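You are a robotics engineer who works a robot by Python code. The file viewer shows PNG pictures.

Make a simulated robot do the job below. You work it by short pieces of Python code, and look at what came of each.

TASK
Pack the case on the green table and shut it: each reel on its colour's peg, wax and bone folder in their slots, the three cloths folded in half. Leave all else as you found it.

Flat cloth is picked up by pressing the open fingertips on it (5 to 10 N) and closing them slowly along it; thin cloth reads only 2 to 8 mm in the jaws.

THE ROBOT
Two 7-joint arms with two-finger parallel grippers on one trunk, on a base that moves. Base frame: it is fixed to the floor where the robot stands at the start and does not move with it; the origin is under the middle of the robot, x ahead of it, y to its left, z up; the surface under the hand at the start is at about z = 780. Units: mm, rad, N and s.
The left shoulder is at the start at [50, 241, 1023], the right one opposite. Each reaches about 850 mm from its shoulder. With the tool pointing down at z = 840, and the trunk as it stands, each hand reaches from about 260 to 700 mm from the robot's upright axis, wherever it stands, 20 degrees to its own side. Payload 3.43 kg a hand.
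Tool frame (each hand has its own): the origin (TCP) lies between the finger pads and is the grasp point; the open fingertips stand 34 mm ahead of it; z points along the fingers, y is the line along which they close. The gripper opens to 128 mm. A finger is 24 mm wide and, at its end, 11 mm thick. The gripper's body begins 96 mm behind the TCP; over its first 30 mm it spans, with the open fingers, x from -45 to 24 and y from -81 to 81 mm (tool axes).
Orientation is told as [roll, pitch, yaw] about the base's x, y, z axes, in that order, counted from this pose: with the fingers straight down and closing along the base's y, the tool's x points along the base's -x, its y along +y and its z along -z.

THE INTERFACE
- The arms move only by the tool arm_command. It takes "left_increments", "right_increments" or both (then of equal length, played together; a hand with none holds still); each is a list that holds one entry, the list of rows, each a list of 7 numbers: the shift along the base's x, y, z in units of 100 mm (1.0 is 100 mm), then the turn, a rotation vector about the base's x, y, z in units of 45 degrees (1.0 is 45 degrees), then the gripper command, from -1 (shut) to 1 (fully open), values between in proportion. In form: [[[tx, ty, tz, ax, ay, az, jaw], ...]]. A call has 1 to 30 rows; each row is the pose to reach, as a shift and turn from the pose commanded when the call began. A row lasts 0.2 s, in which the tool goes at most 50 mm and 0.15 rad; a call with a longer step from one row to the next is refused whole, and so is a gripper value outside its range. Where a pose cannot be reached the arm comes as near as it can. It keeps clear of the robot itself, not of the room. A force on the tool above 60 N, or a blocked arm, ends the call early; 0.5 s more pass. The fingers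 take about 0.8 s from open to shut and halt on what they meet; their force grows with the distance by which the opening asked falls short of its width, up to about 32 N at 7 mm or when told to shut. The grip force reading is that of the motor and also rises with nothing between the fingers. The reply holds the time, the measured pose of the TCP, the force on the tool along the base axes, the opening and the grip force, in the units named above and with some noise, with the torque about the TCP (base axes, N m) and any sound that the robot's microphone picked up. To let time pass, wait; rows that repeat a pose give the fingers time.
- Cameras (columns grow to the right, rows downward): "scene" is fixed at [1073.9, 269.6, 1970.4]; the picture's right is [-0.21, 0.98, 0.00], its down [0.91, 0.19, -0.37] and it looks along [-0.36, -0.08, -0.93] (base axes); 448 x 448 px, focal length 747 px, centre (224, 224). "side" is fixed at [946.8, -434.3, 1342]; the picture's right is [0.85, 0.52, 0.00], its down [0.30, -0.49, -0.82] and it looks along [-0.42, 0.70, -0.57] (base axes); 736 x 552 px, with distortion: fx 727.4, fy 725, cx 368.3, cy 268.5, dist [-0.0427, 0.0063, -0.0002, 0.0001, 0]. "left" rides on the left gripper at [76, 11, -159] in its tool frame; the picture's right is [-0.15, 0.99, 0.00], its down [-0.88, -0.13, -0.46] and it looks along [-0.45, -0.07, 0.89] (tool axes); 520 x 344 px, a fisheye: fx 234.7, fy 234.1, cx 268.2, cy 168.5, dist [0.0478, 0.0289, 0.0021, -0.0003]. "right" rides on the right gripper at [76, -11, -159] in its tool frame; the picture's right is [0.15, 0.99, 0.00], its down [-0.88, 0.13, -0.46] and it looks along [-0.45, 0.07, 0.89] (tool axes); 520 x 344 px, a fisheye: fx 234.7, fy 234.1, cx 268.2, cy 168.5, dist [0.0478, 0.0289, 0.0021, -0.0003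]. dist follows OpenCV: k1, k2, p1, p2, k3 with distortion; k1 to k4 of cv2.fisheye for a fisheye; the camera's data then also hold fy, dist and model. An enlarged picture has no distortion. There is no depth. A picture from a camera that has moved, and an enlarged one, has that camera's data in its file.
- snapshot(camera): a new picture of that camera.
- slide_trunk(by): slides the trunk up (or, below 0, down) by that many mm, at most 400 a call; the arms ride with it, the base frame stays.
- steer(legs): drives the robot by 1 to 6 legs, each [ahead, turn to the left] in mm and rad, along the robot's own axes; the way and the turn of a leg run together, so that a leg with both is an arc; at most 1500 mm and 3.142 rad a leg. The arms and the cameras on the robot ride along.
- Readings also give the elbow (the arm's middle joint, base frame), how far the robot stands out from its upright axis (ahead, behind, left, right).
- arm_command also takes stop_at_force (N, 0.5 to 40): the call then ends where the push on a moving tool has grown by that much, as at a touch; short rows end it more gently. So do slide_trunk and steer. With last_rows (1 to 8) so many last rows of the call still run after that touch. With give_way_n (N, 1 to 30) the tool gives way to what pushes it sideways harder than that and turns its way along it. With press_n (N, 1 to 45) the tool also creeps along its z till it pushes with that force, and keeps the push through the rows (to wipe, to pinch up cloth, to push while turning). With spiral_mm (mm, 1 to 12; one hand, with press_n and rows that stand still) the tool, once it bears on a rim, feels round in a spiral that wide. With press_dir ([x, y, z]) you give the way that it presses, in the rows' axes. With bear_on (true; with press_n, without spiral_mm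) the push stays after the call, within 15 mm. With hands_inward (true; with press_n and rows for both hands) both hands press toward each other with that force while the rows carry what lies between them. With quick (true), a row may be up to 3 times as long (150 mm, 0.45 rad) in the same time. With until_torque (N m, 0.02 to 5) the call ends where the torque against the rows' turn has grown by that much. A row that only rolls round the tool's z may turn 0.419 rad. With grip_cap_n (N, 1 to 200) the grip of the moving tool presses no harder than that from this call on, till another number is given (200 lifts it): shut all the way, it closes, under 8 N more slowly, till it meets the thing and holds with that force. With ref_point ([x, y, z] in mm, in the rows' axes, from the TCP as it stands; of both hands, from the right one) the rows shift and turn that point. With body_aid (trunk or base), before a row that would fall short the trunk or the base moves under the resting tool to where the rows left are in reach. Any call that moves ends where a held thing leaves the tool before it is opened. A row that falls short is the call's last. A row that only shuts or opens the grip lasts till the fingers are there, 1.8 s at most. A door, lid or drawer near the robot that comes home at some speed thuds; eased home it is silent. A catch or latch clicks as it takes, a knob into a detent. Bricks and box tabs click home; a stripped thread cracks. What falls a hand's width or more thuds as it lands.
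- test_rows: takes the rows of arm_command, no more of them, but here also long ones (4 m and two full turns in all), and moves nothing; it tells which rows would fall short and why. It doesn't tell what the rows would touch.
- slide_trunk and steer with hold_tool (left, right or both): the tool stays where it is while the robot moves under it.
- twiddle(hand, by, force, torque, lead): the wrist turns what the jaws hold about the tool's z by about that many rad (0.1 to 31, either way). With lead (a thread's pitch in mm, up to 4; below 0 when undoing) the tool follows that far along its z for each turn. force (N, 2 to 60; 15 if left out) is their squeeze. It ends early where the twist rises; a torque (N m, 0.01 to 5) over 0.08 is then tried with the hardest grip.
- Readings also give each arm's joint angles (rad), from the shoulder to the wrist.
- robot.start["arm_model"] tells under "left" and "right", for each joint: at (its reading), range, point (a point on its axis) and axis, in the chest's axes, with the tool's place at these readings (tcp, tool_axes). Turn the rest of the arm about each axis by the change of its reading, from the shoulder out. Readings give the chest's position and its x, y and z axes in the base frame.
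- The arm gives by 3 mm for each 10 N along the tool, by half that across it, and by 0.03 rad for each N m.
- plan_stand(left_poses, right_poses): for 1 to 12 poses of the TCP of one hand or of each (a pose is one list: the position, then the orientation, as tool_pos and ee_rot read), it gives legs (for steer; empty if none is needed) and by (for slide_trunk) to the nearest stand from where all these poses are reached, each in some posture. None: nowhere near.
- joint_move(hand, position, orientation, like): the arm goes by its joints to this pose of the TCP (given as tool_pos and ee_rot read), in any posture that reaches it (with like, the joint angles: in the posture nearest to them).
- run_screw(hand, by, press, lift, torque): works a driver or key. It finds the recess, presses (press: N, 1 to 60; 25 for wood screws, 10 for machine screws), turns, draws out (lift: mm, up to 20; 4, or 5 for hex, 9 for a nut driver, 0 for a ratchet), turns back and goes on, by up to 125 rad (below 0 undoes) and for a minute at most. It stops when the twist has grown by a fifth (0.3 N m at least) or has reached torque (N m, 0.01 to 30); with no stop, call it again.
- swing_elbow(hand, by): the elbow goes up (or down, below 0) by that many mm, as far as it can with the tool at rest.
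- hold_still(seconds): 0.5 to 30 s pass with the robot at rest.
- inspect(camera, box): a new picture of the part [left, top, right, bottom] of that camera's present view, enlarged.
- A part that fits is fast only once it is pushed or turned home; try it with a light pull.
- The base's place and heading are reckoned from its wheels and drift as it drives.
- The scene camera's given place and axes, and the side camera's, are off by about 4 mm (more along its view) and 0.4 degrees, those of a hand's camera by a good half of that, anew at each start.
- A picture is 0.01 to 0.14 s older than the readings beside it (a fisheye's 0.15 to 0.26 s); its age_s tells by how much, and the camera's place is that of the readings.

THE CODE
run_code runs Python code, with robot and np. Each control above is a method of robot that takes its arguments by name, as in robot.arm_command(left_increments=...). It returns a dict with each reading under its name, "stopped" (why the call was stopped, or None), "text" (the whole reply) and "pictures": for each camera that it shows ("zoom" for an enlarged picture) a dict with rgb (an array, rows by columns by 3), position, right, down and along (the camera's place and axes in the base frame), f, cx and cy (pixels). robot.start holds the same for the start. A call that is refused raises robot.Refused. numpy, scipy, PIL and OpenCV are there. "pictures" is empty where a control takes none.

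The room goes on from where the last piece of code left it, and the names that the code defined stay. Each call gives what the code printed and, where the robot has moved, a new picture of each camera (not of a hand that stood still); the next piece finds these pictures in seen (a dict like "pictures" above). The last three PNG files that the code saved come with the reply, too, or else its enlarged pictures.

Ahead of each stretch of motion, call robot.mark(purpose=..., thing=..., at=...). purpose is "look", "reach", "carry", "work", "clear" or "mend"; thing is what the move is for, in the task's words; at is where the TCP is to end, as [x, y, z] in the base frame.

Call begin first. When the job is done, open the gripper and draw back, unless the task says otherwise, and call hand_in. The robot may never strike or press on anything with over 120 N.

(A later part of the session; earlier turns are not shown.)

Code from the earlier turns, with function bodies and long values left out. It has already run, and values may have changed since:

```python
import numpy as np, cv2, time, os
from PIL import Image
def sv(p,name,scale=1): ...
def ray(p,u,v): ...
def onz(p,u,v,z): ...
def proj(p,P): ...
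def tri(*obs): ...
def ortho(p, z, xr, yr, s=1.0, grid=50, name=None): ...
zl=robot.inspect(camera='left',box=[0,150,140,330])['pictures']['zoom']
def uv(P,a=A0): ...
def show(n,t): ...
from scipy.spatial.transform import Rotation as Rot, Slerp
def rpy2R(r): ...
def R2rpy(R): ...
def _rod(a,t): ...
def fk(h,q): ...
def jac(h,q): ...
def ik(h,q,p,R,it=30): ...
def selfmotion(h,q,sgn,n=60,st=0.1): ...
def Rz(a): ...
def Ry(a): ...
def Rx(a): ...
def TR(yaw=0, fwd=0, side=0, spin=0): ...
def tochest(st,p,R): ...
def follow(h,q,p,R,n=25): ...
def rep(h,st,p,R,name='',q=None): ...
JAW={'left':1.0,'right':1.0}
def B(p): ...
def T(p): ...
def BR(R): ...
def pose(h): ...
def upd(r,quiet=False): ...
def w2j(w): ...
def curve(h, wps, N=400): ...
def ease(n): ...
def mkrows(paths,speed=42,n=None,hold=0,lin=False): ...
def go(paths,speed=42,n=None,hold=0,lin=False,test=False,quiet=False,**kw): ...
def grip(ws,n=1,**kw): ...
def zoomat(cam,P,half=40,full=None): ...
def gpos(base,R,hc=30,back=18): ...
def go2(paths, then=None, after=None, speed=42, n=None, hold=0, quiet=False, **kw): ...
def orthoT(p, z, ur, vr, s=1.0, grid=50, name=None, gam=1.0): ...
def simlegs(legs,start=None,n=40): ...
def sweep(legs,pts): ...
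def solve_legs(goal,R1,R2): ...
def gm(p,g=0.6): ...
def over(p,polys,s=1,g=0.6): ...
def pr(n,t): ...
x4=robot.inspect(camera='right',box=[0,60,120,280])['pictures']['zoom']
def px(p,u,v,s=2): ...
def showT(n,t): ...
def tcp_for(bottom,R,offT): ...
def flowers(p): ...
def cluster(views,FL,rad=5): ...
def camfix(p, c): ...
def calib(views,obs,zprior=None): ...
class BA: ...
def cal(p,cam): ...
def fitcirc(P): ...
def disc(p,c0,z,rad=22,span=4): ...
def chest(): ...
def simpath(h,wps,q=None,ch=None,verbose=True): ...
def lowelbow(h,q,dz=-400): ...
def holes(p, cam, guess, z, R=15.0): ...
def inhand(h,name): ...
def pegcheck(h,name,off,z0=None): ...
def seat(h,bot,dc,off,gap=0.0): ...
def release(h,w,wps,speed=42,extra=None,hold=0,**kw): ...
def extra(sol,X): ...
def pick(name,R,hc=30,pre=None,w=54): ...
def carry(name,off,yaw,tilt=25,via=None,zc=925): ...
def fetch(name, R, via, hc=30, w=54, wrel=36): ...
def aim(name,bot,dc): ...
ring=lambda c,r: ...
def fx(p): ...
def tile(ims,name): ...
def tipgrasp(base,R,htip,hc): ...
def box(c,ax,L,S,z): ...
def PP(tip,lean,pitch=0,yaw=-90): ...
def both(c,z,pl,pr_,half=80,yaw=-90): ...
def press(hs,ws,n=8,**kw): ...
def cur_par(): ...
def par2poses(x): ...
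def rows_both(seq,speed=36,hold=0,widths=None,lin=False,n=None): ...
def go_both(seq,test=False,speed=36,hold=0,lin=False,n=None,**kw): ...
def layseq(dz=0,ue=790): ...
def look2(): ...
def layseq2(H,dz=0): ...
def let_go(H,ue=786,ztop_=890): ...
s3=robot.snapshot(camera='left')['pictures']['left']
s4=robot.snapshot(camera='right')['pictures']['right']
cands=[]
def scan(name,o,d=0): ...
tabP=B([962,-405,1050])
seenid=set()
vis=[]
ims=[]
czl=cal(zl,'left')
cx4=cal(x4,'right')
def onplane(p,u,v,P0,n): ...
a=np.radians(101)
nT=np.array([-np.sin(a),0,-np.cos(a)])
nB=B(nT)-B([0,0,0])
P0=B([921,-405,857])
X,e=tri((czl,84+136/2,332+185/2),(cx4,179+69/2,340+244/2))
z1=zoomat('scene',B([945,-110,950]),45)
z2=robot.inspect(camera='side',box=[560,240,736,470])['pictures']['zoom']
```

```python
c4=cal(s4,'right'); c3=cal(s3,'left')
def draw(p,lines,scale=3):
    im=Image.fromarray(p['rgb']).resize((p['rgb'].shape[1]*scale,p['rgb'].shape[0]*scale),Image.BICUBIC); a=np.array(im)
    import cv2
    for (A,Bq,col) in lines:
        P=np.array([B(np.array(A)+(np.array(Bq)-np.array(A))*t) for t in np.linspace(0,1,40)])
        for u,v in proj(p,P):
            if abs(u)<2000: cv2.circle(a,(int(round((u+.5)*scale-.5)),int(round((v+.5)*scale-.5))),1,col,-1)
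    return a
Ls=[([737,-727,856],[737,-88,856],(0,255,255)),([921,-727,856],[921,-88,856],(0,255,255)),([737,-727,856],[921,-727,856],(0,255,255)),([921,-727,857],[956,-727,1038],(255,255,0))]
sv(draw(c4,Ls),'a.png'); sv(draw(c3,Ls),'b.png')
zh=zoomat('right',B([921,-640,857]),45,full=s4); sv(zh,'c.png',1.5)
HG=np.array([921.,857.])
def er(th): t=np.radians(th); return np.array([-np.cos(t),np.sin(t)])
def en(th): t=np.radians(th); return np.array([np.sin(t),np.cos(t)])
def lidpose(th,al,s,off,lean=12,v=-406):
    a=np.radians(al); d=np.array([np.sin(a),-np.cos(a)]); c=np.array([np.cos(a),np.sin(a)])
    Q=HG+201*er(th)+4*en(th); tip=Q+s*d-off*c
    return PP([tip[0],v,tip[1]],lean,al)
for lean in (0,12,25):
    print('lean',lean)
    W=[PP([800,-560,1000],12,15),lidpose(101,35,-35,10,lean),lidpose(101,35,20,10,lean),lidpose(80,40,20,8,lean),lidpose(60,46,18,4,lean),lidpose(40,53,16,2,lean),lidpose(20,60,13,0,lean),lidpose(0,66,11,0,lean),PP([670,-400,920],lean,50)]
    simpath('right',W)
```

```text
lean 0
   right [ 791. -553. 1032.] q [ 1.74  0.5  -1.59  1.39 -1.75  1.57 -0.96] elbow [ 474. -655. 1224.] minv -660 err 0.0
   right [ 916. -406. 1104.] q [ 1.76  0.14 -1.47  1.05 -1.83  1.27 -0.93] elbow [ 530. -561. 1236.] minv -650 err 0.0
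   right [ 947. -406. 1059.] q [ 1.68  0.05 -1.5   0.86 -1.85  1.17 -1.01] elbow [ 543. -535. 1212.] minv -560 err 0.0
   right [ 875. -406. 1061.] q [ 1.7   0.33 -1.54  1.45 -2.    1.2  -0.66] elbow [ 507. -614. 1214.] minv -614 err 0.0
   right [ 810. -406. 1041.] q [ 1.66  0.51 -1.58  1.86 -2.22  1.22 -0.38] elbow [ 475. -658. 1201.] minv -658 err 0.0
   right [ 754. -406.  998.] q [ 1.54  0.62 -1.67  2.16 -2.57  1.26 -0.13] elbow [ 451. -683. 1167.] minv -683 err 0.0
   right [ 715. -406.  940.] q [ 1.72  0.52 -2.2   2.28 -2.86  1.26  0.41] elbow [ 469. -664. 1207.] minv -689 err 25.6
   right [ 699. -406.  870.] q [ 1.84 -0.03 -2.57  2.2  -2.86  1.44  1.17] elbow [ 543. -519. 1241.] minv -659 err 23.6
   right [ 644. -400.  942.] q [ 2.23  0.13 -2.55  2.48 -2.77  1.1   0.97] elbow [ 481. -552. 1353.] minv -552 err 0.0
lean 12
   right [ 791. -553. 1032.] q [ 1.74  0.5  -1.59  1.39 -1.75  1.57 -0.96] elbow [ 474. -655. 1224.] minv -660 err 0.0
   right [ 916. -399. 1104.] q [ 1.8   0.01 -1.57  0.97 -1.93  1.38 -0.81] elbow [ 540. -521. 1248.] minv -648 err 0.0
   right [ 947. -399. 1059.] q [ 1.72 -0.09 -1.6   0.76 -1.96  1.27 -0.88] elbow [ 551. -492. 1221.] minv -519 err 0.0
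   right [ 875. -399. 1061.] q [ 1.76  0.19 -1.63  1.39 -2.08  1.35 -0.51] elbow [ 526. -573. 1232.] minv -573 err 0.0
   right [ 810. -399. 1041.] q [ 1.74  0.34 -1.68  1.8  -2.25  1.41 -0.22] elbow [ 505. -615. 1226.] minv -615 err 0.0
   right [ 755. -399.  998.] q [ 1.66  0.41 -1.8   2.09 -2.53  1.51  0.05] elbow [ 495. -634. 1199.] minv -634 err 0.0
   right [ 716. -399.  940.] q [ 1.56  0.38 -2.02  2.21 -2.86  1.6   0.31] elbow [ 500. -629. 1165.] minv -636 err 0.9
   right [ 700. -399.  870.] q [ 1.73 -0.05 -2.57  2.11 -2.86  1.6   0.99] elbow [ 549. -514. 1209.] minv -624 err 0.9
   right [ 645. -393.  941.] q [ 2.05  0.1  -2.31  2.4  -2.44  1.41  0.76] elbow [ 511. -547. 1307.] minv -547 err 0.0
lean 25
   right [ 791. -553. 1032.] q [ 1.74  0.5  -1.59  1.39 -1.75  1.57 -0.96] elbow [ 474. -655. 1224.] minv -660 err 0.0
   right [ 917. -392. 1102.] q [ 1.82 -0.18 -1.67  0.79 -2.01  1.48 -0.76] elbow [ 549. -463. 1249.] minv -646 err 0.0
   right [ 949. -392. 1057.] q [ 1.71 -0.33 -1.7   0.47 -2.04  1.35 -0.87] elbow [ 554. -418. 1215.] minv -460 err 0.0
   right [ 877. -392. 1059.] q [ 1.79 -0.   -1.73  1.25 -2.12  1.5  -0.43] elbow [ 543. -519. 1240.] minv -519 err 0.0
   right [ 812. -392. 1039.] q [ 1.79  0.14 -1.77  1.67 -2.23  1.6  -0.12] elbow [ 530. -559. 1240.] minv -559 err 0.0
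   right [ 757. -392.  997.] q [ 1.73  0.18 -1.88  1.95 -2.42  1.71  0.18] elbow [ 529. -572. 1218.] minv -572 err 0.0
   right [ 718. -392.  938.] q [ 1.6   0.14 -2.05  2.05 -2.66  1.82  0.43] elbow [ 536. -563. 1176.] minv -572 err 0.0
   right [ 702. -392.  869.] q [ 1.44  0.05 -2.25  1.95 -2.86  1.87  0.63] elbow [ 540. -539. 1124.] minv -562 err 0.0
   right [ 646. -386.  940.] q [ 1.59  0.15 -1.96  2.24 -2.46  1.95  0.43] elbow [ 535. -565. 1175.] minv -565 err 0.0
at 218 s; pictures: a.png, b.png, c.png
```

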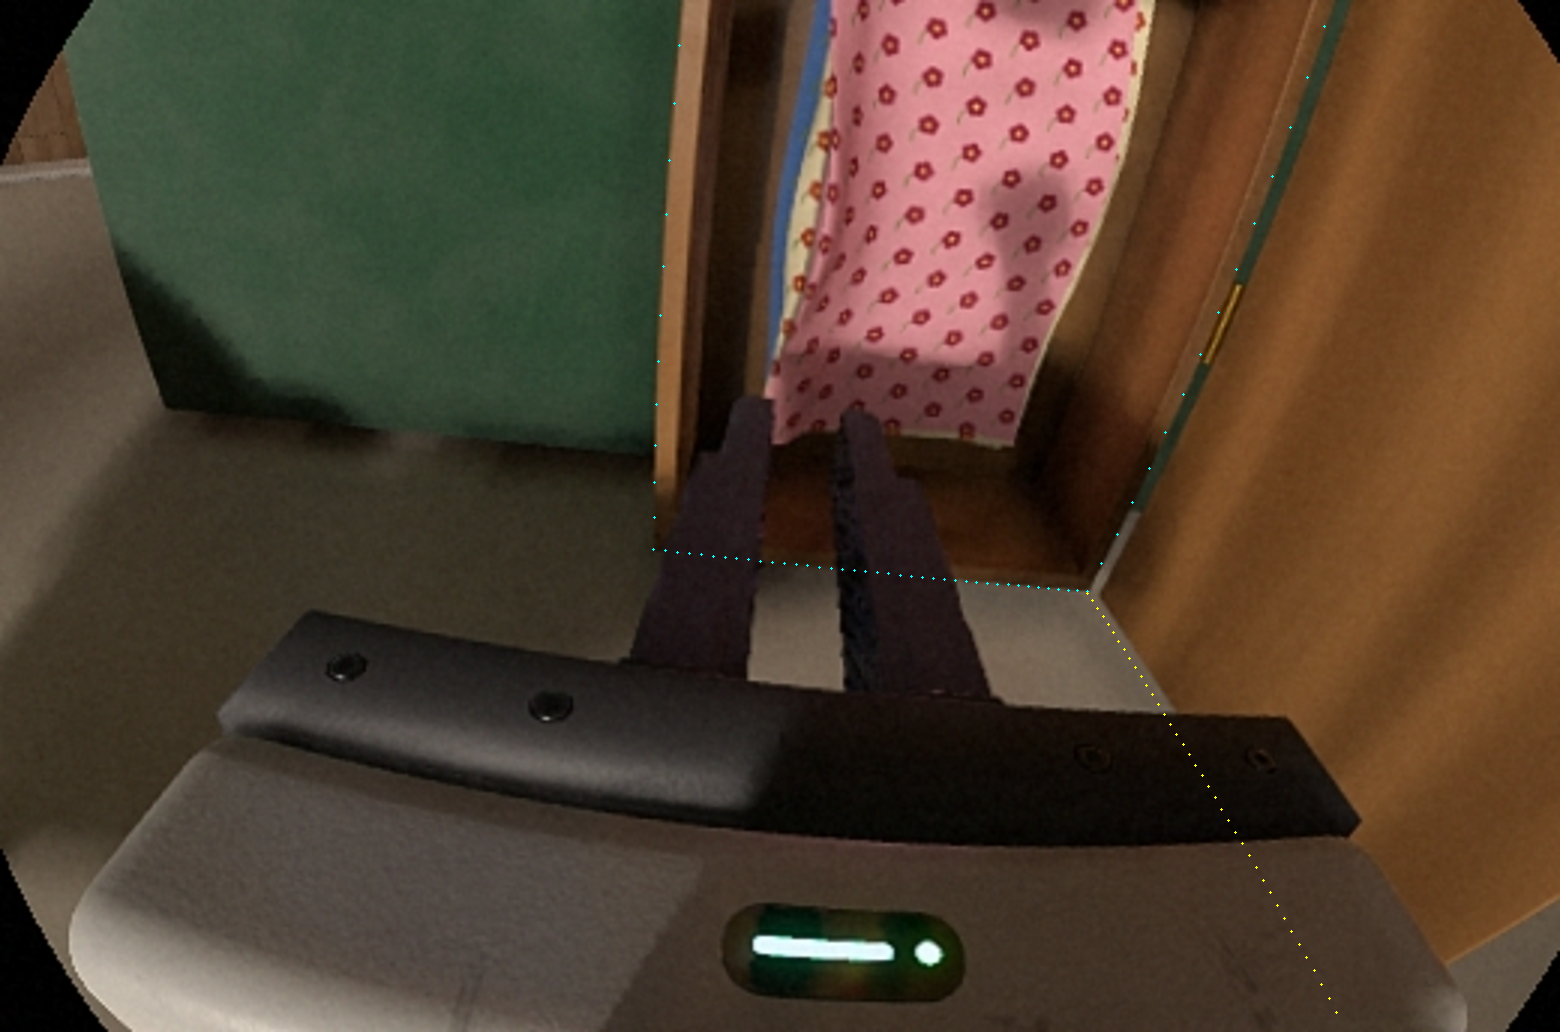

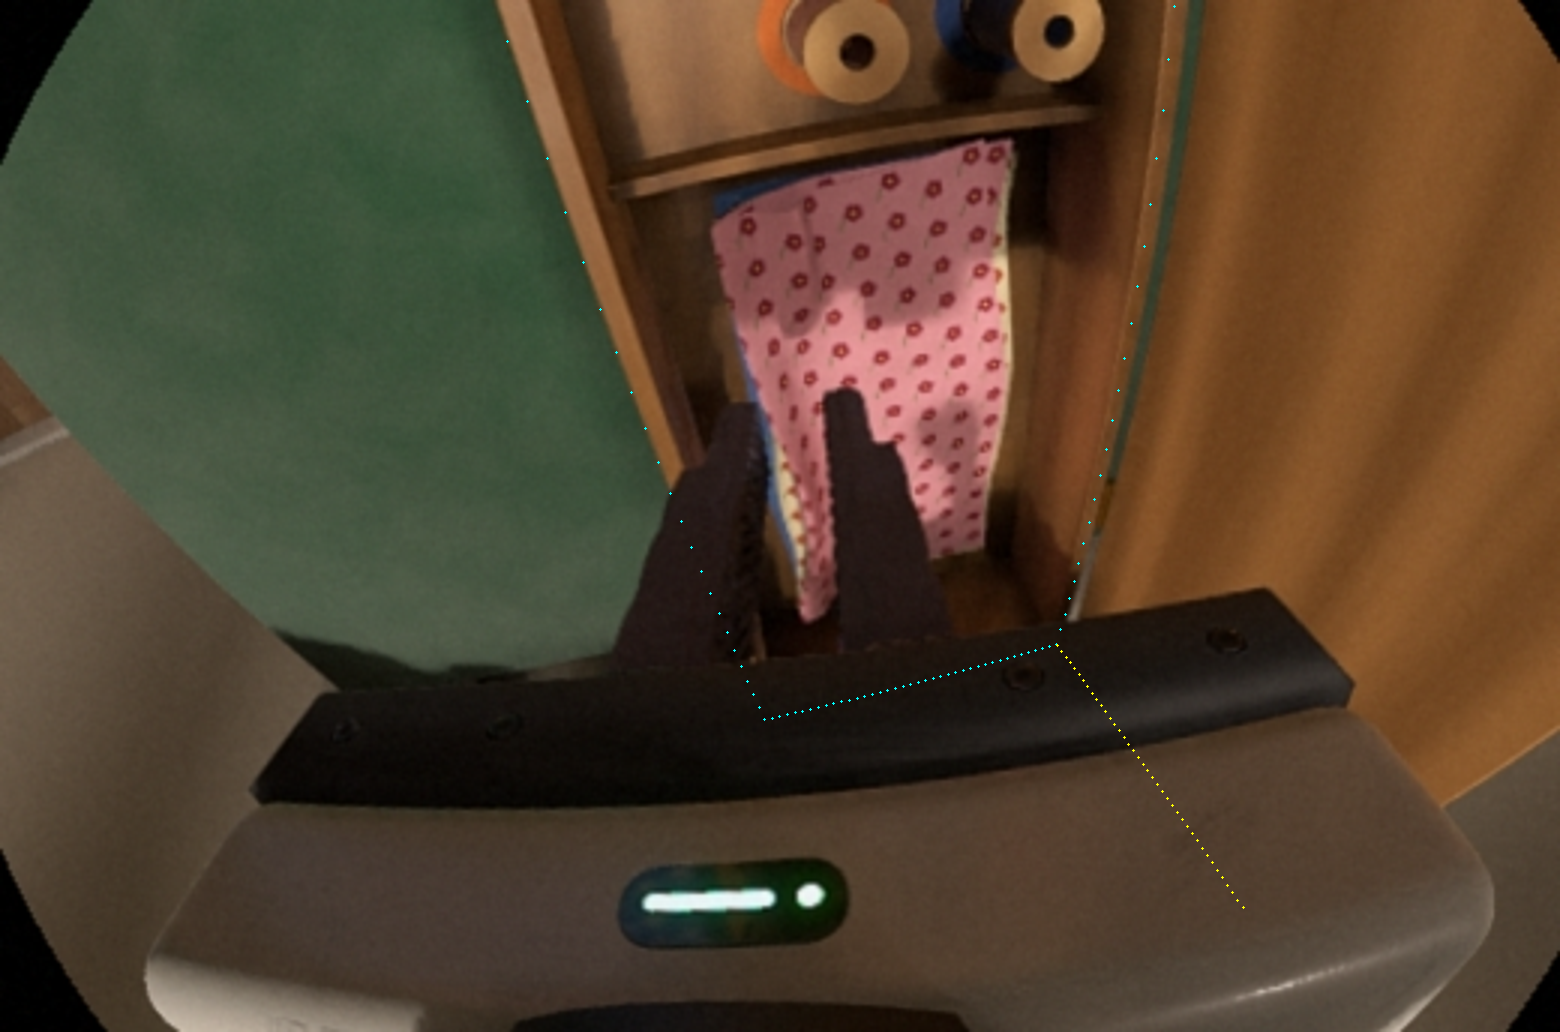

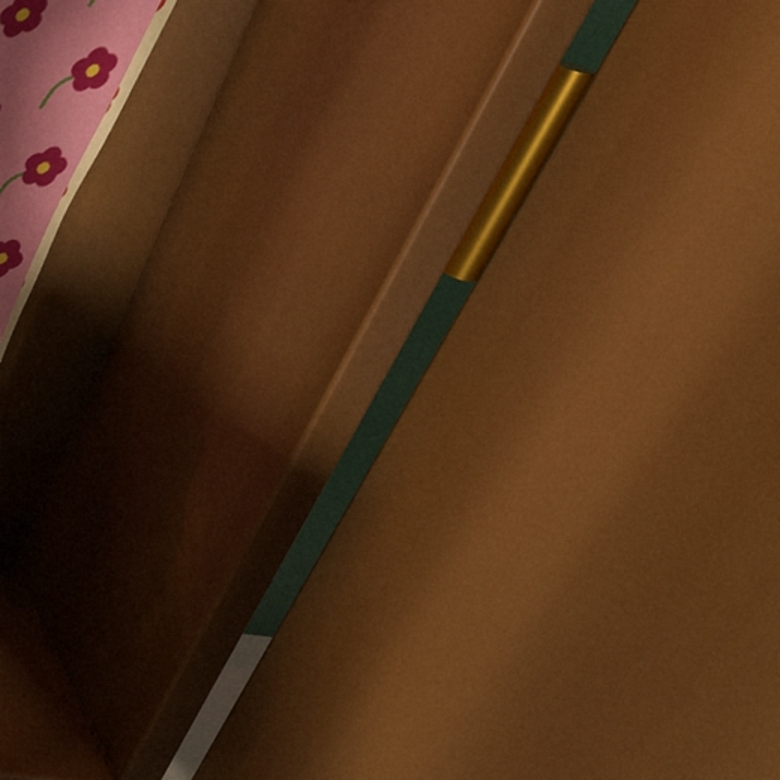

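```python
HG=np.array([924.5,856.5]); RT=203.
def lidpose(th,al,s,off,lean=12,v=-406):
    a=np.radians(al); d=np.array([np.sin(a),-np.cos(a)]); c=np.array([np.cos(a),np.sin(a)])
    Q=HG+RT*er(th)+4*en(th); tip=Q+s*d-off*c
    return PP([tip[0],v,tip[1]],lean,al)
for lean,ae in ((12,50),(16,52),(20,55)):
    print('lean',lean,ae)
    al=lambda th:33+(ae-33)*(100-th)/100
    W=[PP([800,-570,990],12,14),PP([865,-460,1065],lean,27),lidpose(100,33,-22,10,lean),lidpose(100,33,20,10,lean)]+[lidpose(t,al(t),16,3,lean) for t in(80,60,40,20,0,-6)]+[PP([670,-390,900],lean,35),PP([640,-380,930],12,10)]
    simpath('right',W)
WL=[PP([750,-340,925],20,6)+(50,),PP([640,-50,930],15,0)+(100,)]
simpath('left',WL)
```

```text
lean 12 50
   right [ 792. -563. 1022.] q [ 1.73  0.51 -1.59  1.37 -1.75  1.56 -0.99] elbow [ 473. -657. 1220.] minv -660 err 0.0
   right [ 850. -453. 1095.] q [ 1.82  0.25 -1.55  1.27 -1.83  1.52 -0.8 ] elbow [ 513. -589. 1252.] minv -653 err 0.0
   right [ 925. -399. 1097.] q [ 1.79 -0.05 -1.57  0.85 -1.91  1.37 -0.88] elbow [ 545. -503. 1244.] minv -584 err 0.0
   right [ 948. -399. 1061.] q [ 1.73 -0.13 -1.59  0.67 -1.92  1.29 -0.95] elbow [ 553. -479. 1223.] minv -502 err 0.0
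   right [ 881. -399. 1069.] q [ 1.77  0.14 -1.61  1.28 -2.    1.38 -0.61] elbow [ 530. -561. 1237.] minv -561 err 0.0
   right [ 813. -399. 1046.] q [ 1.76  0.3  -1.65  1.7  -2.11  1.43 -0.34] elbow [ 509. -606. 1232.] minv -606 err 0.0
   right [ 758. -399. 1001.] q [ 1.7   0.39 -1.73  1.99 -2.28  1.48 -0.1 ] elbow [ 497. -629. 1211.] minv -629 err 0.0
   right [ 721. -399.  939.] q [ 1.58  0.41 -1.86  2.13 -2.54  1.52  0.09] elbow [ 496. -635. 1174.] minv -635 err 0.0
   right [ 706. -399.  869.] q [ 1.43  0.38 -2.01  2.1  -2.81  1.51  0.23] elbow [ 496. -628. 1127.] minv -635 err 0.0
   right [ 707. -399.  848.] q [ 1.43  0.34 -2.1   2.06 -2.86  1.49  0.31] elbow [ 502. -619. 1125.] minv -628 err 0.2
   right [ 651. -383.  927.] q [ 1.62  0.37 -1.84  2.24 -2.29  1.6   0.14] elbow [ 502. -626. 1186.] minv -626 err 0.0
   right [ 634. -373.  963.] q [ 1.69  0.32 -1.64  1.98 -1.69  1.67 -0.2 ] elbow [ 509. -612. 1210.] minv -626 err 0.0
lean 16 52
   right [ 792. -563. 1022.] q [ 1.73  0.51 -1.59  1.37 -1.75  1.56 -0.99] elbow [ 473. -657. 1220.] minv -660 err 0.0
   right [ 850. -451. 1094.] q [ 1.83  0.2  -1.58  1.25 -1.87  1.55 -0.77] elbow [ 519. -577. 1255.] minv -653 err 0.0
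   right [ 926. -397. 1096.] q [ 1.8  -0.1  -1.6   0.8  -1.94  1.4  -0.86] elbow [ 547. -486. 1245.] minv -571 err 0.0
   right [ 948. -397. 1061.] q [ 1.73 -0.2  -1.62  0.6  -1.95  1.31 -0.93] elbow [ 554. -459. 1223.] minv -485 err 0.0
   right [ 881. -397. 1069.] q [ 1.78  0.09 -1.64  1.26 -2.03  1.42 -0.57] elbow [ 535. -546. 1241.] minv -546 err 0.0
   right [ 813. -397. 1045.] q [ 1.78  0.25 -1.68  1.68 -2.13  1.49 -0.29] elbow [ 516. -592. 1237.] minv -592 err 0.0
   right [ 758. -397. 1000.] q [ 1.72  0.33 -1.76  1.97 -2.3   1.54 -0.04] elbow [ 508. -613. 1216.] minv -613 err 0.0
   right [ 721. -397.  939.] q [ 1.6   0.33 -1.9   2.1  -2.54  1.59  0.17] elbow [ 509. -615. 1179.] minv -616 err 0.0
   right [ 707. -397.  868.] q [ 1.45  0.29 -2.07  2.06 -2.8   1.6   0.32] elbow [ 512. -605. 1131.] minv -615 err 0.0
   right [ 707. -397.  847.] q [ 1.42  0.27 -2.12  2.02 -2.86  1.59  0.36] elbow [ 513. -599. 1119.] minv -605 err 0.1
   right [ 651. -381.  927.] q [ 1.59  0.31 -1.82  2.2  -2.28  1.7   0.15] elbow [ 513. -609. 1178.] minv -609 err 0.0
   right [ 634. -373.  963.] q [ 1.65  0.32 -1.6   1.98 -1.72  1.71 -0.21] elbow [ 510. -612. 1198.] minv -615 err 0.0
lean 20 55
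   right [ 792. -563. 1022.] q [ 1.73  0.51 -1.59  1.37 -1.75  1.56 -0.99] elbow [ 473. -657. 1220.] minv -660 err 0.0
   right [ 850. -448. 1093.] q [ 1.84  0.16 -1.61  1.23 -1.9   1.59 -0.74] elbow [ 524. -563. 1258.] minv -652 err 0.0
   right [ 926. -394. 1096.] q [ 1.8  -0.17 -1.63  0.73 -1.96  1.43 -0.85] elbow [ 549. -467. 1245.] minv -558 err 0.0
   right [ 949. -394. 1060.] q [ 1.73 -0.27 -1.65  0.51 -1.98  1.33 -0.93] elbow [ 554. -435. 1220.] minv -466 err 0.0
   right [ 881. -394. 1068.] q [ 1.79  0.04 -1.67  1.23 -2.05  1.46 -0.53] elbow [ 539. -531. 1243.] minv -531 err 0.0
   right [ 814. -394. 1044.] q [ 1.79  0.2  -1.71  1.66 -2.16  1.54 -0.24] elbow [ 523. -576. 1240.] minv -576 err 0.0
   right [ 758. -394.  999.] q [ 1.73  0.26 -1.8   1.95 -2.32  1.61  0.03] elbow [ 517. -595. 1220.] minv -595 err 0.0
   right [ 721. -394.  937.] q [ 1.61  0.25 -1.95  2.07 -2.55  1.67  0.25] elbow [ 521. -595. 1182.] minv -596 err 0.0
   right [ 707. -394.  867.] q [ 1.46  0.2  -2.12  2.02 -2.79  1.69  0.41] elbow [ 525. -581. 1132.] minv -594 err 0.0
   right [ 707. -394.  846.] q [ 1.41  0.18 -2.16  1.97 -2.86  1.68  0.45] elbow [ 525. -575. 1117.] minv -580 err 0.0
   right [ 652. -378.  926.] q [ 1.59  0.24 -1.83  2.16 -2.25  1.77  0.18] elbow [ 523. -590. 1177.] minv -590 err 0.0
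   right [ 634. -373.  963.] q [ 1.63  0.32 -1.58  1.98 -1.73  1.72 -0.21] elbow [ 510. -613. 1194.] minv -613 err 0.0
   left [ 747. -328.  957.] q [ 1.61  0.49 -1.62  1.74  1.5  -1.19 -0.02] elbow [ 696.   52. 1186.] minv -91 err 0.0
   left [640. -41. 963.] q [ 1.67  1.5  -1.61  2.42  1.71 -1.36 -0.36] elbow [ 518.  295. 1179.] minv 71 err 0.0
at 218 s; pictures: none, as the robot has not moved
```

```python
pre=lidpose(100,33,-22,10,12)
robot.mark(purpose='reach',thing='tab of the case lid',at=pre[0].round().tolist())
paths={'right':[PP([800,-570,990],12,14)+(26,),PP([865,-460,1065],12,27)+(42,),pre+(42,)],
       'left':[PP([745,-330,925],20,6)+(45,),PP([635,-90,930],15,0)+(100,)]}
t=go(paths,test=True)
if 'fall short' not in t['text'] or 'none' in t['text'].lower() or 'no row' in t['text'].lower():
    r=go(paths,hold=1)
    fR=robot.snapshot(camera='right')['pictures']['right']; zt=zoomat('right',B([960,-400,1050]),60,full=fR)
    sv(zt,'a.png',1.8)
```

```text
13 rows: every row is in reach
t 221.0 stopped: None base [298.4, -160.7, -0.139] chest [298.4, -158.8, 1176.2]
  left T [634.6 -81.5 962.9] rot [ -0.2 -14.9 -80.6] F [-0.1, 0.5, -0.1] w 101.1 g 0.0 elb [ 561.  271. 1181.] q [ 1.63  1.34 -1.57  2.43  1.67 -1.34 -0.18]
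  right T [ 925.3 -399.  1096.3] rot [ 33.7  -9.8 -87.8] F [0.2, -4.9, -0.5] w 42.2 g 0.1 elb [ 545. -504. 1243.] q [ 1.79 -0.05 -1.56  0.85 -1.92  1.37 -0.88]
   ["left joints allow a turn about the tool's z of: [2.793, -3.142]", "right joints allow a turn about the tool's z of: [4.014, -2.094]"]
at 221 s; pictures: scene, right, left, side, a.png
```

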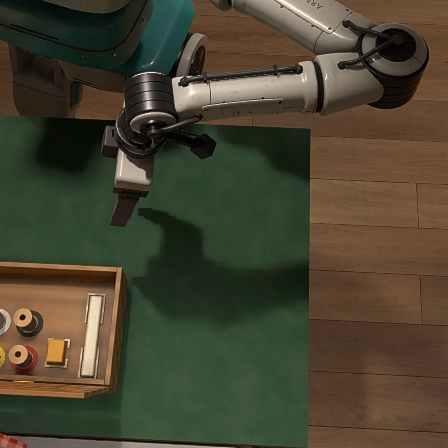

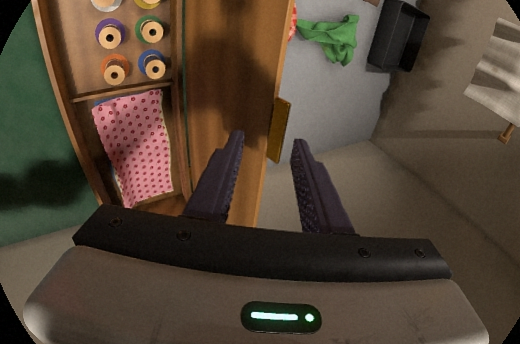

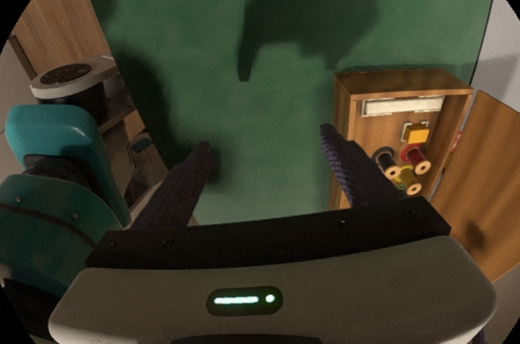

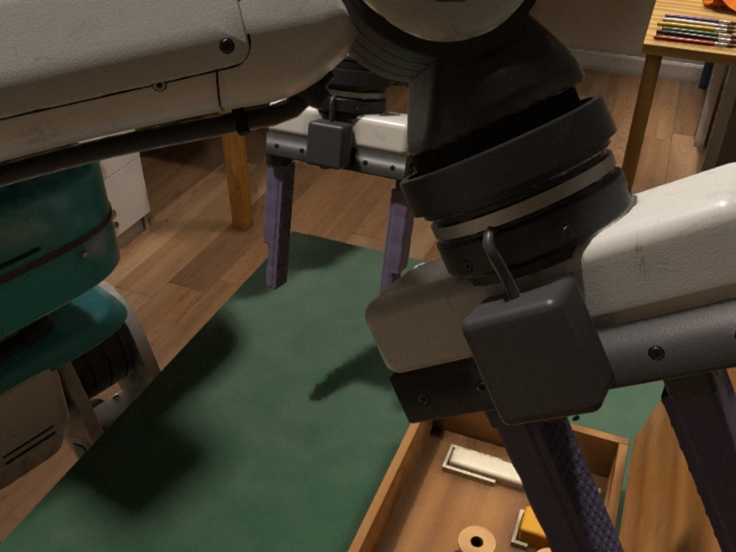

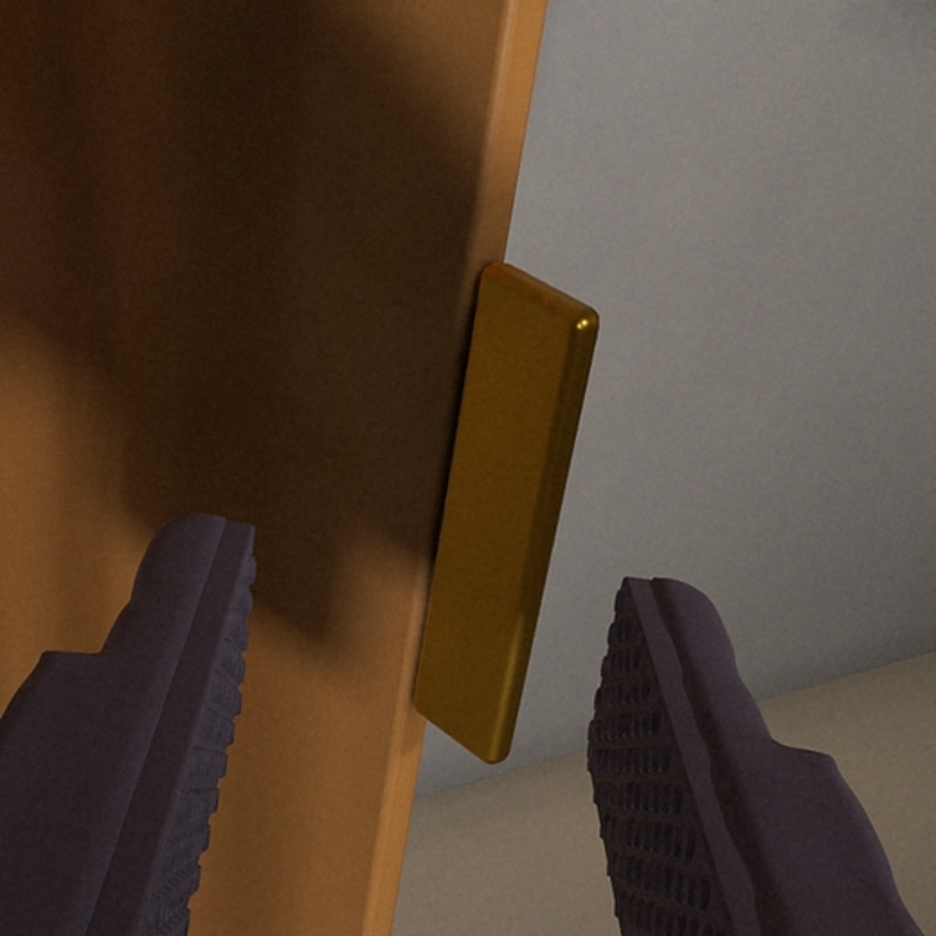

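```python
czt=cal(zt,'right')
obs=dict(tipL=((588,320),(84+204/2,332+183/2)),tipR=((497,758),(84+136/2,332+185/2)),rootL=((490,268),(84+223/2,332+143/2)),rootR=((417,710),(84+157/2,332+145/2)))
for k,(a_,b_) in obs.items():
    X,e=tri((czt,a_[0]/1.8,a_[1]/1.8),(czl,)+b_); X=T(X); d=X[[0,2]]-HG
    print(k,X.round(1),np.round(e,1),'r',np.hypot(*d).round(1),'th',np.degrees(np.arctan2(d[1],-d[0])).round(1))
# single-view: ends of the tab on planes v=const, 70 apart, at equal u,z
from scipy.optimize import least_squares
def res(x):
    u,z,v,w=x
    return np.r_[proj(czt,B([u,v+35,z]))[0]-np.array([588,320])/1.8,proj(czt,B([u,v-35,z]))[0]-np.array([497,758])/1.8,w]
print(least_squares(res,[960,1055,-406,0]).x.round(1))
cf=cal(fR,'right'); 
def lidlines(th):
    L=[]
    for r_,n_ in((3.5,0),(187.5,0),(187.5,8)):
        q=HG+r_*er(th)+n_*en(th); L.append(([q[0],-727,q[1]],[q[0],-88,q[1]],(255,255,0)))
    q=HG+RT*er(th)+4*en(th); L.append(([q[0],-441,q[1]],[q[0],-371,q[1]],(255,0,255)))
    return L
sv(draw(cf,Ls[:3]+lidlines(100)),'a.png')
```

```text
tipL [ 968.2 -376.1 1054.4] [3.2 3.2] r 202.7 th 102.5
tipR [ 968.1 -445.7 1053.6] [4.6 4.6] r 201.8 th 102.5
rootL [ 964.5 -376.3 1038.1] [3.4 3.4] r 185.9 th 102.4
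rootR [ 965.1 -448.  1036.6] [4.4 4.4] r 184.6 th 102.7
[ 975.5 1049.7 -412.4    0. ]
at 221 s; pictures: a.png
```

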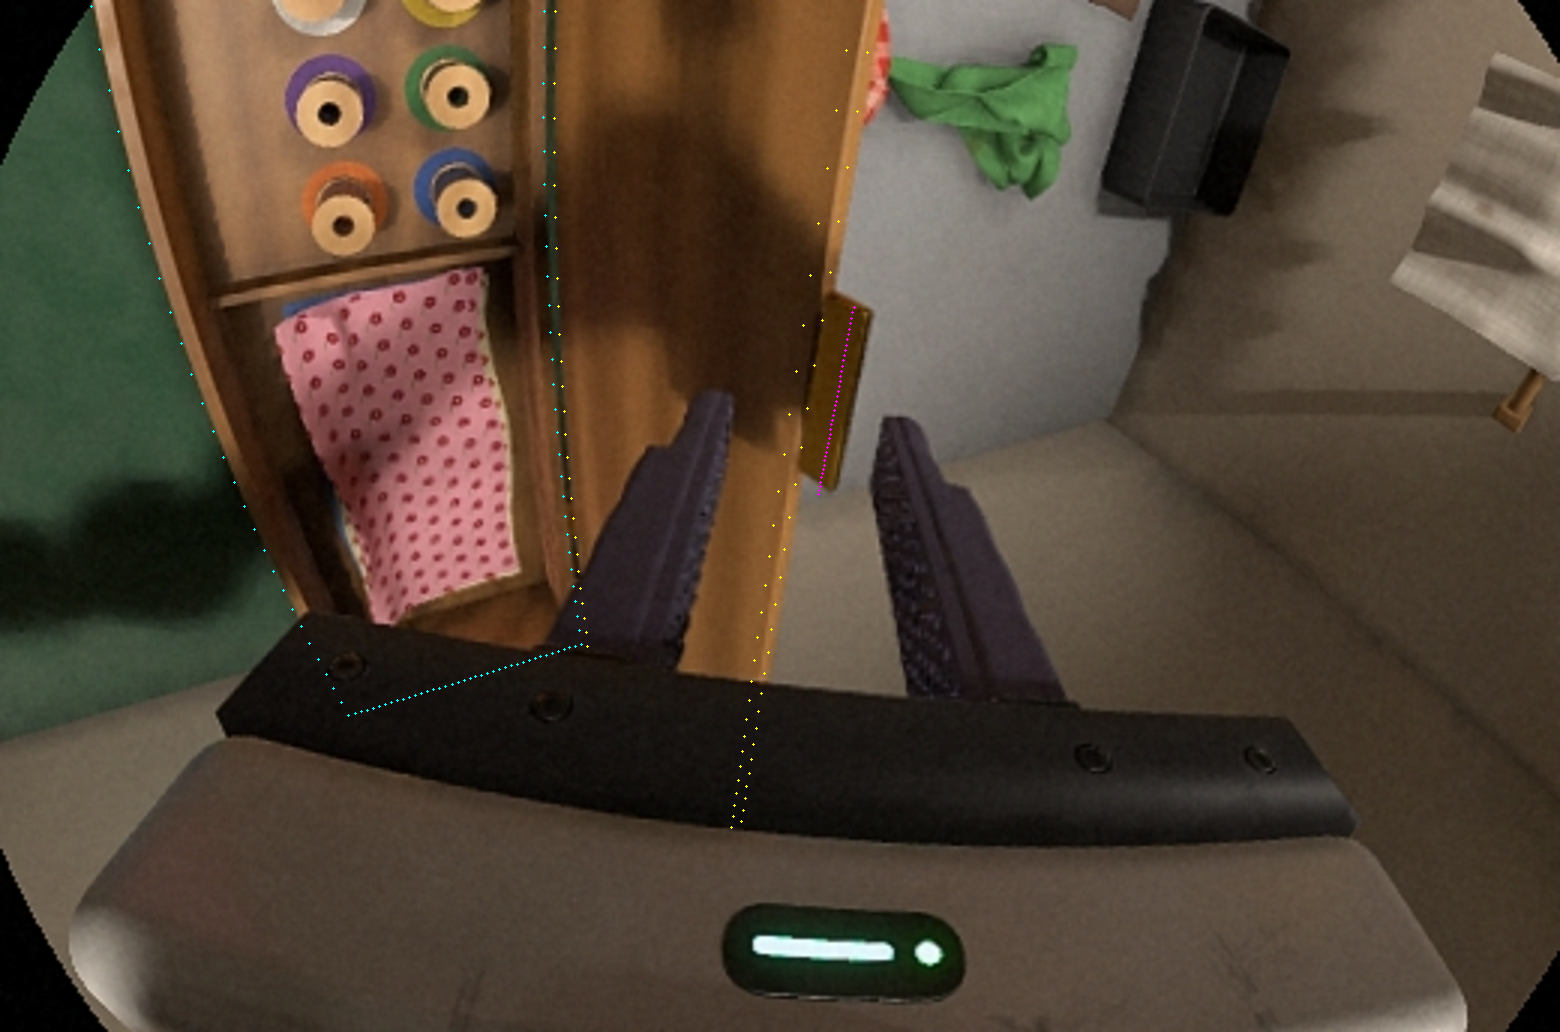

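```python
AL=lambda th:33+15*(102-th)/102
def cage(th,s,w,lean=12,v=-408,gap=0):
    al=AL(th); ph=np.radians(al-(90-th))
    inner=max(3,(3.5+(s+2.5)*np.sin(ph))/np.cos(ph))+gap
    return lidpose(th,al,s,inner-w/2,lean,v)+(w,)
def chk(th,pz,w):
    p,R=pz[0],pz[1]; out=[]
    for sg in(-1,1):
        for sx in(-12,12):
            q=T(p+R[:,2]*34+R[:,1]*sg*w/2+R[:,0]*sx)[[0,2]]-HG; out.append((round(q@er(th),1),round(q@en(th),1)))
    return out
W1=[lidpose(102,33,0,12,12,-408)+(42,),lidpose(102,33,17,12,12,-408)+(42,),cage(96,19,38,gap=3),cage(88,19,33,gap=2),cage(78,19,30)]
for th,w in zip((102,102,96,88,78),W1): print(th,chk(th,w,w[2]))
for th,s in((60,20),(40,20),(20,19),(8,15.5),(0,15.5)): print(th,chk(th,cage(th,s,30),30))
robot.mark(purpose='work',thing='shut the case lid by its tab',at=cage(0,15.5,30)[0].round().tolist())
r=go({'right':W1},speed=17,hold=2)
fR=robot.snapshot(camera='right')['pictures']['right']; zt=robot.inspect(camera='right',box=[205,85,345,225])['pictures']['zoom']; sv(zt,'a.png',1.5)
```

```text
102 [(np.float64(181.4), np.float64(-21.1)), (np.float64(177.9), np.float64(-17.6)), (np.float64(211.1), np.float64(8.6)), (np.float64(207.6), np.float64(12.1))]
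102 [(np.float64(169.4), np.float64(-9.1)), (np.float64(165.9), np.float64(-5.5)), (np.float64(199.1), np.float64(20.6)), (np.float64(195.6), np.float64(24.1))]
96 [(np.float64(174.0), np.float64(-5.0)), (np.float64(170.1), np.float64(-1.8)), (np.float64(198.3), np.float64(24.2)), (np.float64(194.5), np.float64(27.4))]
88 [(np.float64(178.2), np.float64(-3.9)), (np.float64(174.0), np.float64(-1.2)), (np.float64(196.2), np.float64(23.8)), (np.float64(192.0), np.float64(26.5))]
78 [(np.float64(182.3), np.float64(-1.6)), (np.float64(177.8), np.float64(0.5)), (np.float64(194.8), np.float64(25.7)), (np.float64(190.2), np.float64(27.8))]
60 [(np.float64(184.6), np.float64(-0.3)), (np.float64(179.6), np.float64(0.5)), (np.float64(189.4), np.float64(29.3)), (np.float64(184.4), np.float64(30.1))]
40 [(np.float64(186.1), np.float64(-1.4)), (np.float64(181.1), np.float64(-2.1)), (np.float64(182.0), np.float64(28.3)), (np.float64(177.0), np.float64(27.7))]
20 [(np.float64(189.3), np.float64(-5.7)), (np.float64(184.8), np.float64(-7.8)), (np.float64(176.6), np.float64(21.5)), (np.float64(172.1), np.float64(19.4))]
8 [(np.float64(194.1), np.float64(-5.9)), (np.float64(190.0), np.float64(-8.8)), (np.float64(176.8), np.float64(18.6)), (np.float64(172.7), np.float64(15.7))]
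0 [(np.float64(195.3), np.float64(-6.9)), (np.float64(191.6), np.float64(-10.3)), (np.float64(175.3), np.float64(15.4)), (np.float64(171.6), np.float64(12.0))]
t 223.5 stopped: None base [298.4, -160.7, -0.139] chest [298.4, -158.7, 1176.2]
  left T [634.8 -81.5 962.9] rot [ -0.2 -14.9 -80.6] F [0.2, 0.9, 0.3] w 101.1 g 0.1 elb [ 561.  271. 1181.] q [ 1.63  1.34 -1.57  2.43  1.67 -1.34 -0.18]
  right T [ 878.8 -401.5 1068.6] rot [ 36.9  -9.9 -88.1] F [1.9, -1.8, -0.8] w 29.4 g 0.6 elb [ 529. -564. 1237.] q [ 1.77  0.15 -1.61  1.3  -2.    1.38 -0.61]
   ["right joints allow a turn about the tool's z of: [4.014, -2.443]"]
at 224 s; pictures: scene, right, side, a.png
```

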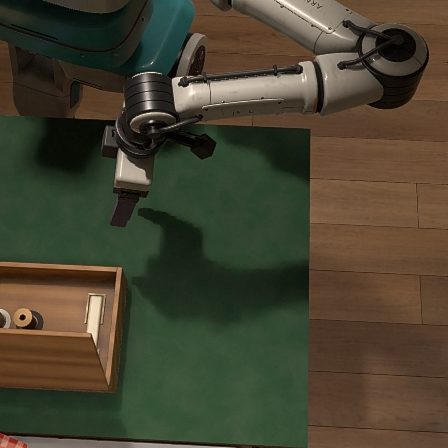

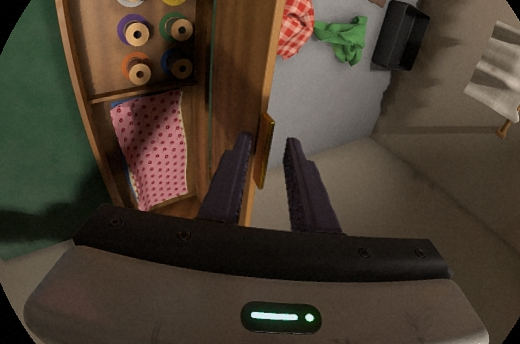

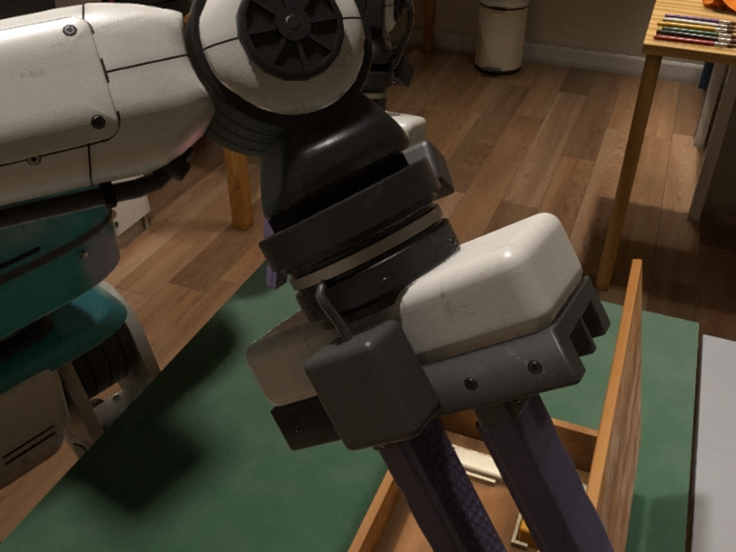

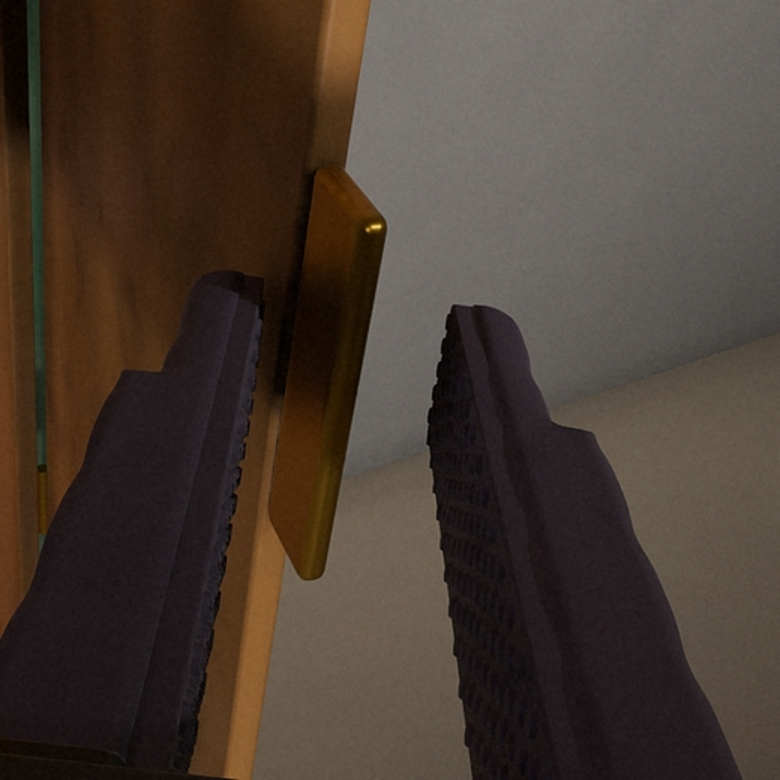

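```python
czt2=cal(zt,'right')
def tabpts(th,v,RTT=203,hg=HG,wd=70):
    out=[]
    for r_,n_,sg in((RTT-1,4,1),(RTT-1,4,-1),(187.5,4,1)):
        q=hg+r_*er(th)+n_*en(th); out.append(B([q[0],v+sg*wd/2,q[1]]))
    return np.array(out)
o1=np.array([[588,318],[497,760],[497,265]])/1.8; o2=np.array([[376,225],[312,576],[332,170]])/1.5
print(proj(czt2,tabpts(78,-409))*1.5, o2*1.5)
def res(x):
    t1,t2,v,RTT,wd=x
    return np.r_[(proj(czt,tabpts(t1,v,RTT,HG,wd))-o1).ravel(),(proj(czt2,tabpts(t2,v,RTT,HG,wd))-o2).ravel(),(t2-78)*10]
so=least_squares(res,[102,78,-409,203,70]); print(so.x.round(1),so.fun.round(1))
sv(draw(cal(fR,'right'),Ls[:3]+lidlines(78)),'a.png')
```

```text
[[357.86694184 215.82505439]
 [297.42509334 577.93007244]
 [319.40111286 166.7704177 ]] [[376. 225.]
 [312. 576.]
 [332. 170.]]
[ 102.2   78.5 -408.4  204.8   68.1] [ 0.9  0.1  0.5 -0.5 -1.3  1.5 -1.3 -0.9 -0.3  0.6 -1.9 -1.1  4.9]
at 224 s; pictures: a.png
```

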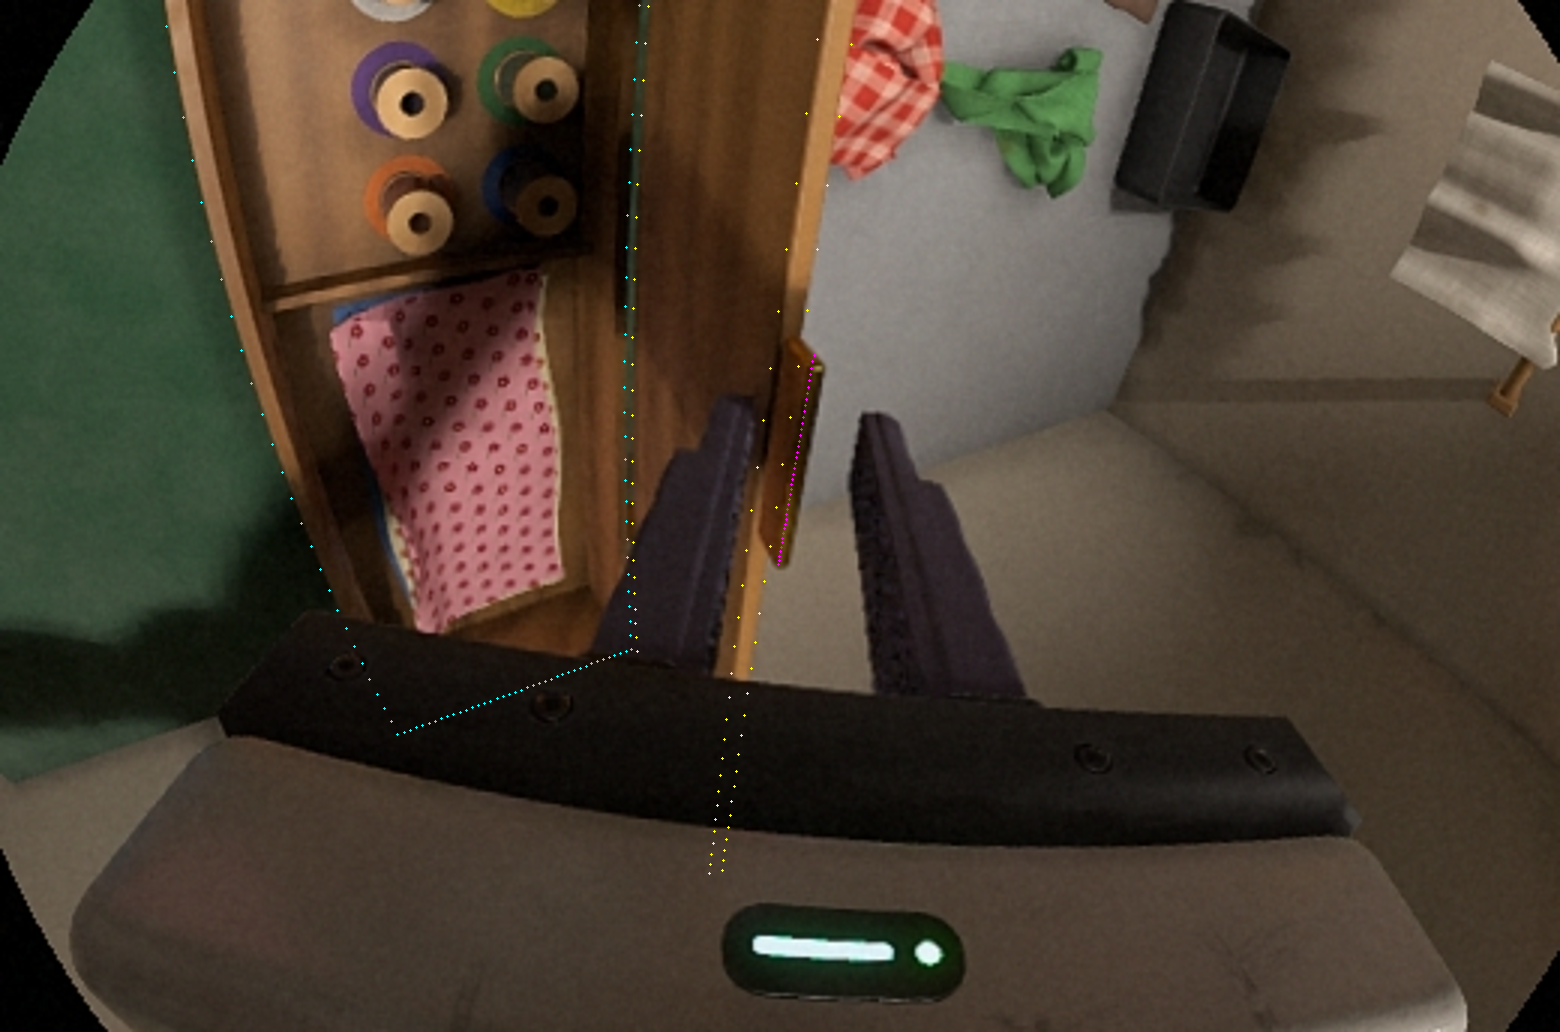

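```python
RT=203.5
ths=[75.5,71,64.5,57,49,41,33.5,26.5,20.5,15.5,11.3,8,5.4,3.4,1.9,0.7,-0.3,-1,-1,-1]
S_=lambda th:np.interp(th,[0,8,20,40,60,78],[15.5,15.5,19,20,20,19])
p0,Ra=pose('right'); rows=[]
for th in ths:
    p,R,w=cage(th,S_(th),30)
    rows.append(list((p-p0)/100)+list(Rot.from_matrix(R@Ra.T).as_rotvec()/(np.pi/4))+[JAW['right']])
t=robot.test_rows(right_increments=[rows]); print(t['text'])
if 'every row is in reach' in t['text']:
    robot.mark(purpose='work',thing='shut the case lid by its tab',at=p.round().tolist())
    r=upd(robot.arm_command(right_increments=[rows])); print(T(p).round(1))
    zt=robot.inspect(camera='right',box=[190,70,360,240])['pictures']['zoom']; sv(zt,'a.png',1.5)
    zl2=zoomat('left',B([800,-90,850]),70); sv(zl2,'b.png',1.5)
```

```text
every row is in reach
t 227.6 stopped: None base [298.5, -160.6, -0.139] chest [298.4, -158.8, 1177.0]
  left T [634.8 -81.5 962.8] rot [ -0.2 -14.9 -80.6] F [0.1, 0.5, 0.5] w 101.1 g 0.0 elb [ 561.  271. 1182.] q [ 1.63  1.34 -1.57  2.43  1.67 -1.34 -0.18]
  right T [ 716.2 -400.6  877.8] rot [ 49.1  -7.9 -90. ] F [0.8, 0.1, -1.4] w 29.1 g 0.1 elb [ 496. -630. 1134.] q [ 1.45  0.39 -1.97  2.08 -2.75  1.48  0.18]
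   ["right joints allow a turn about the tool's z of: [2.967, -3.84]", 'heard: thud']
[ 715.7 -400.9  877.7]
at 228 s; pictures: scene, right, side, a.png, b.png
```

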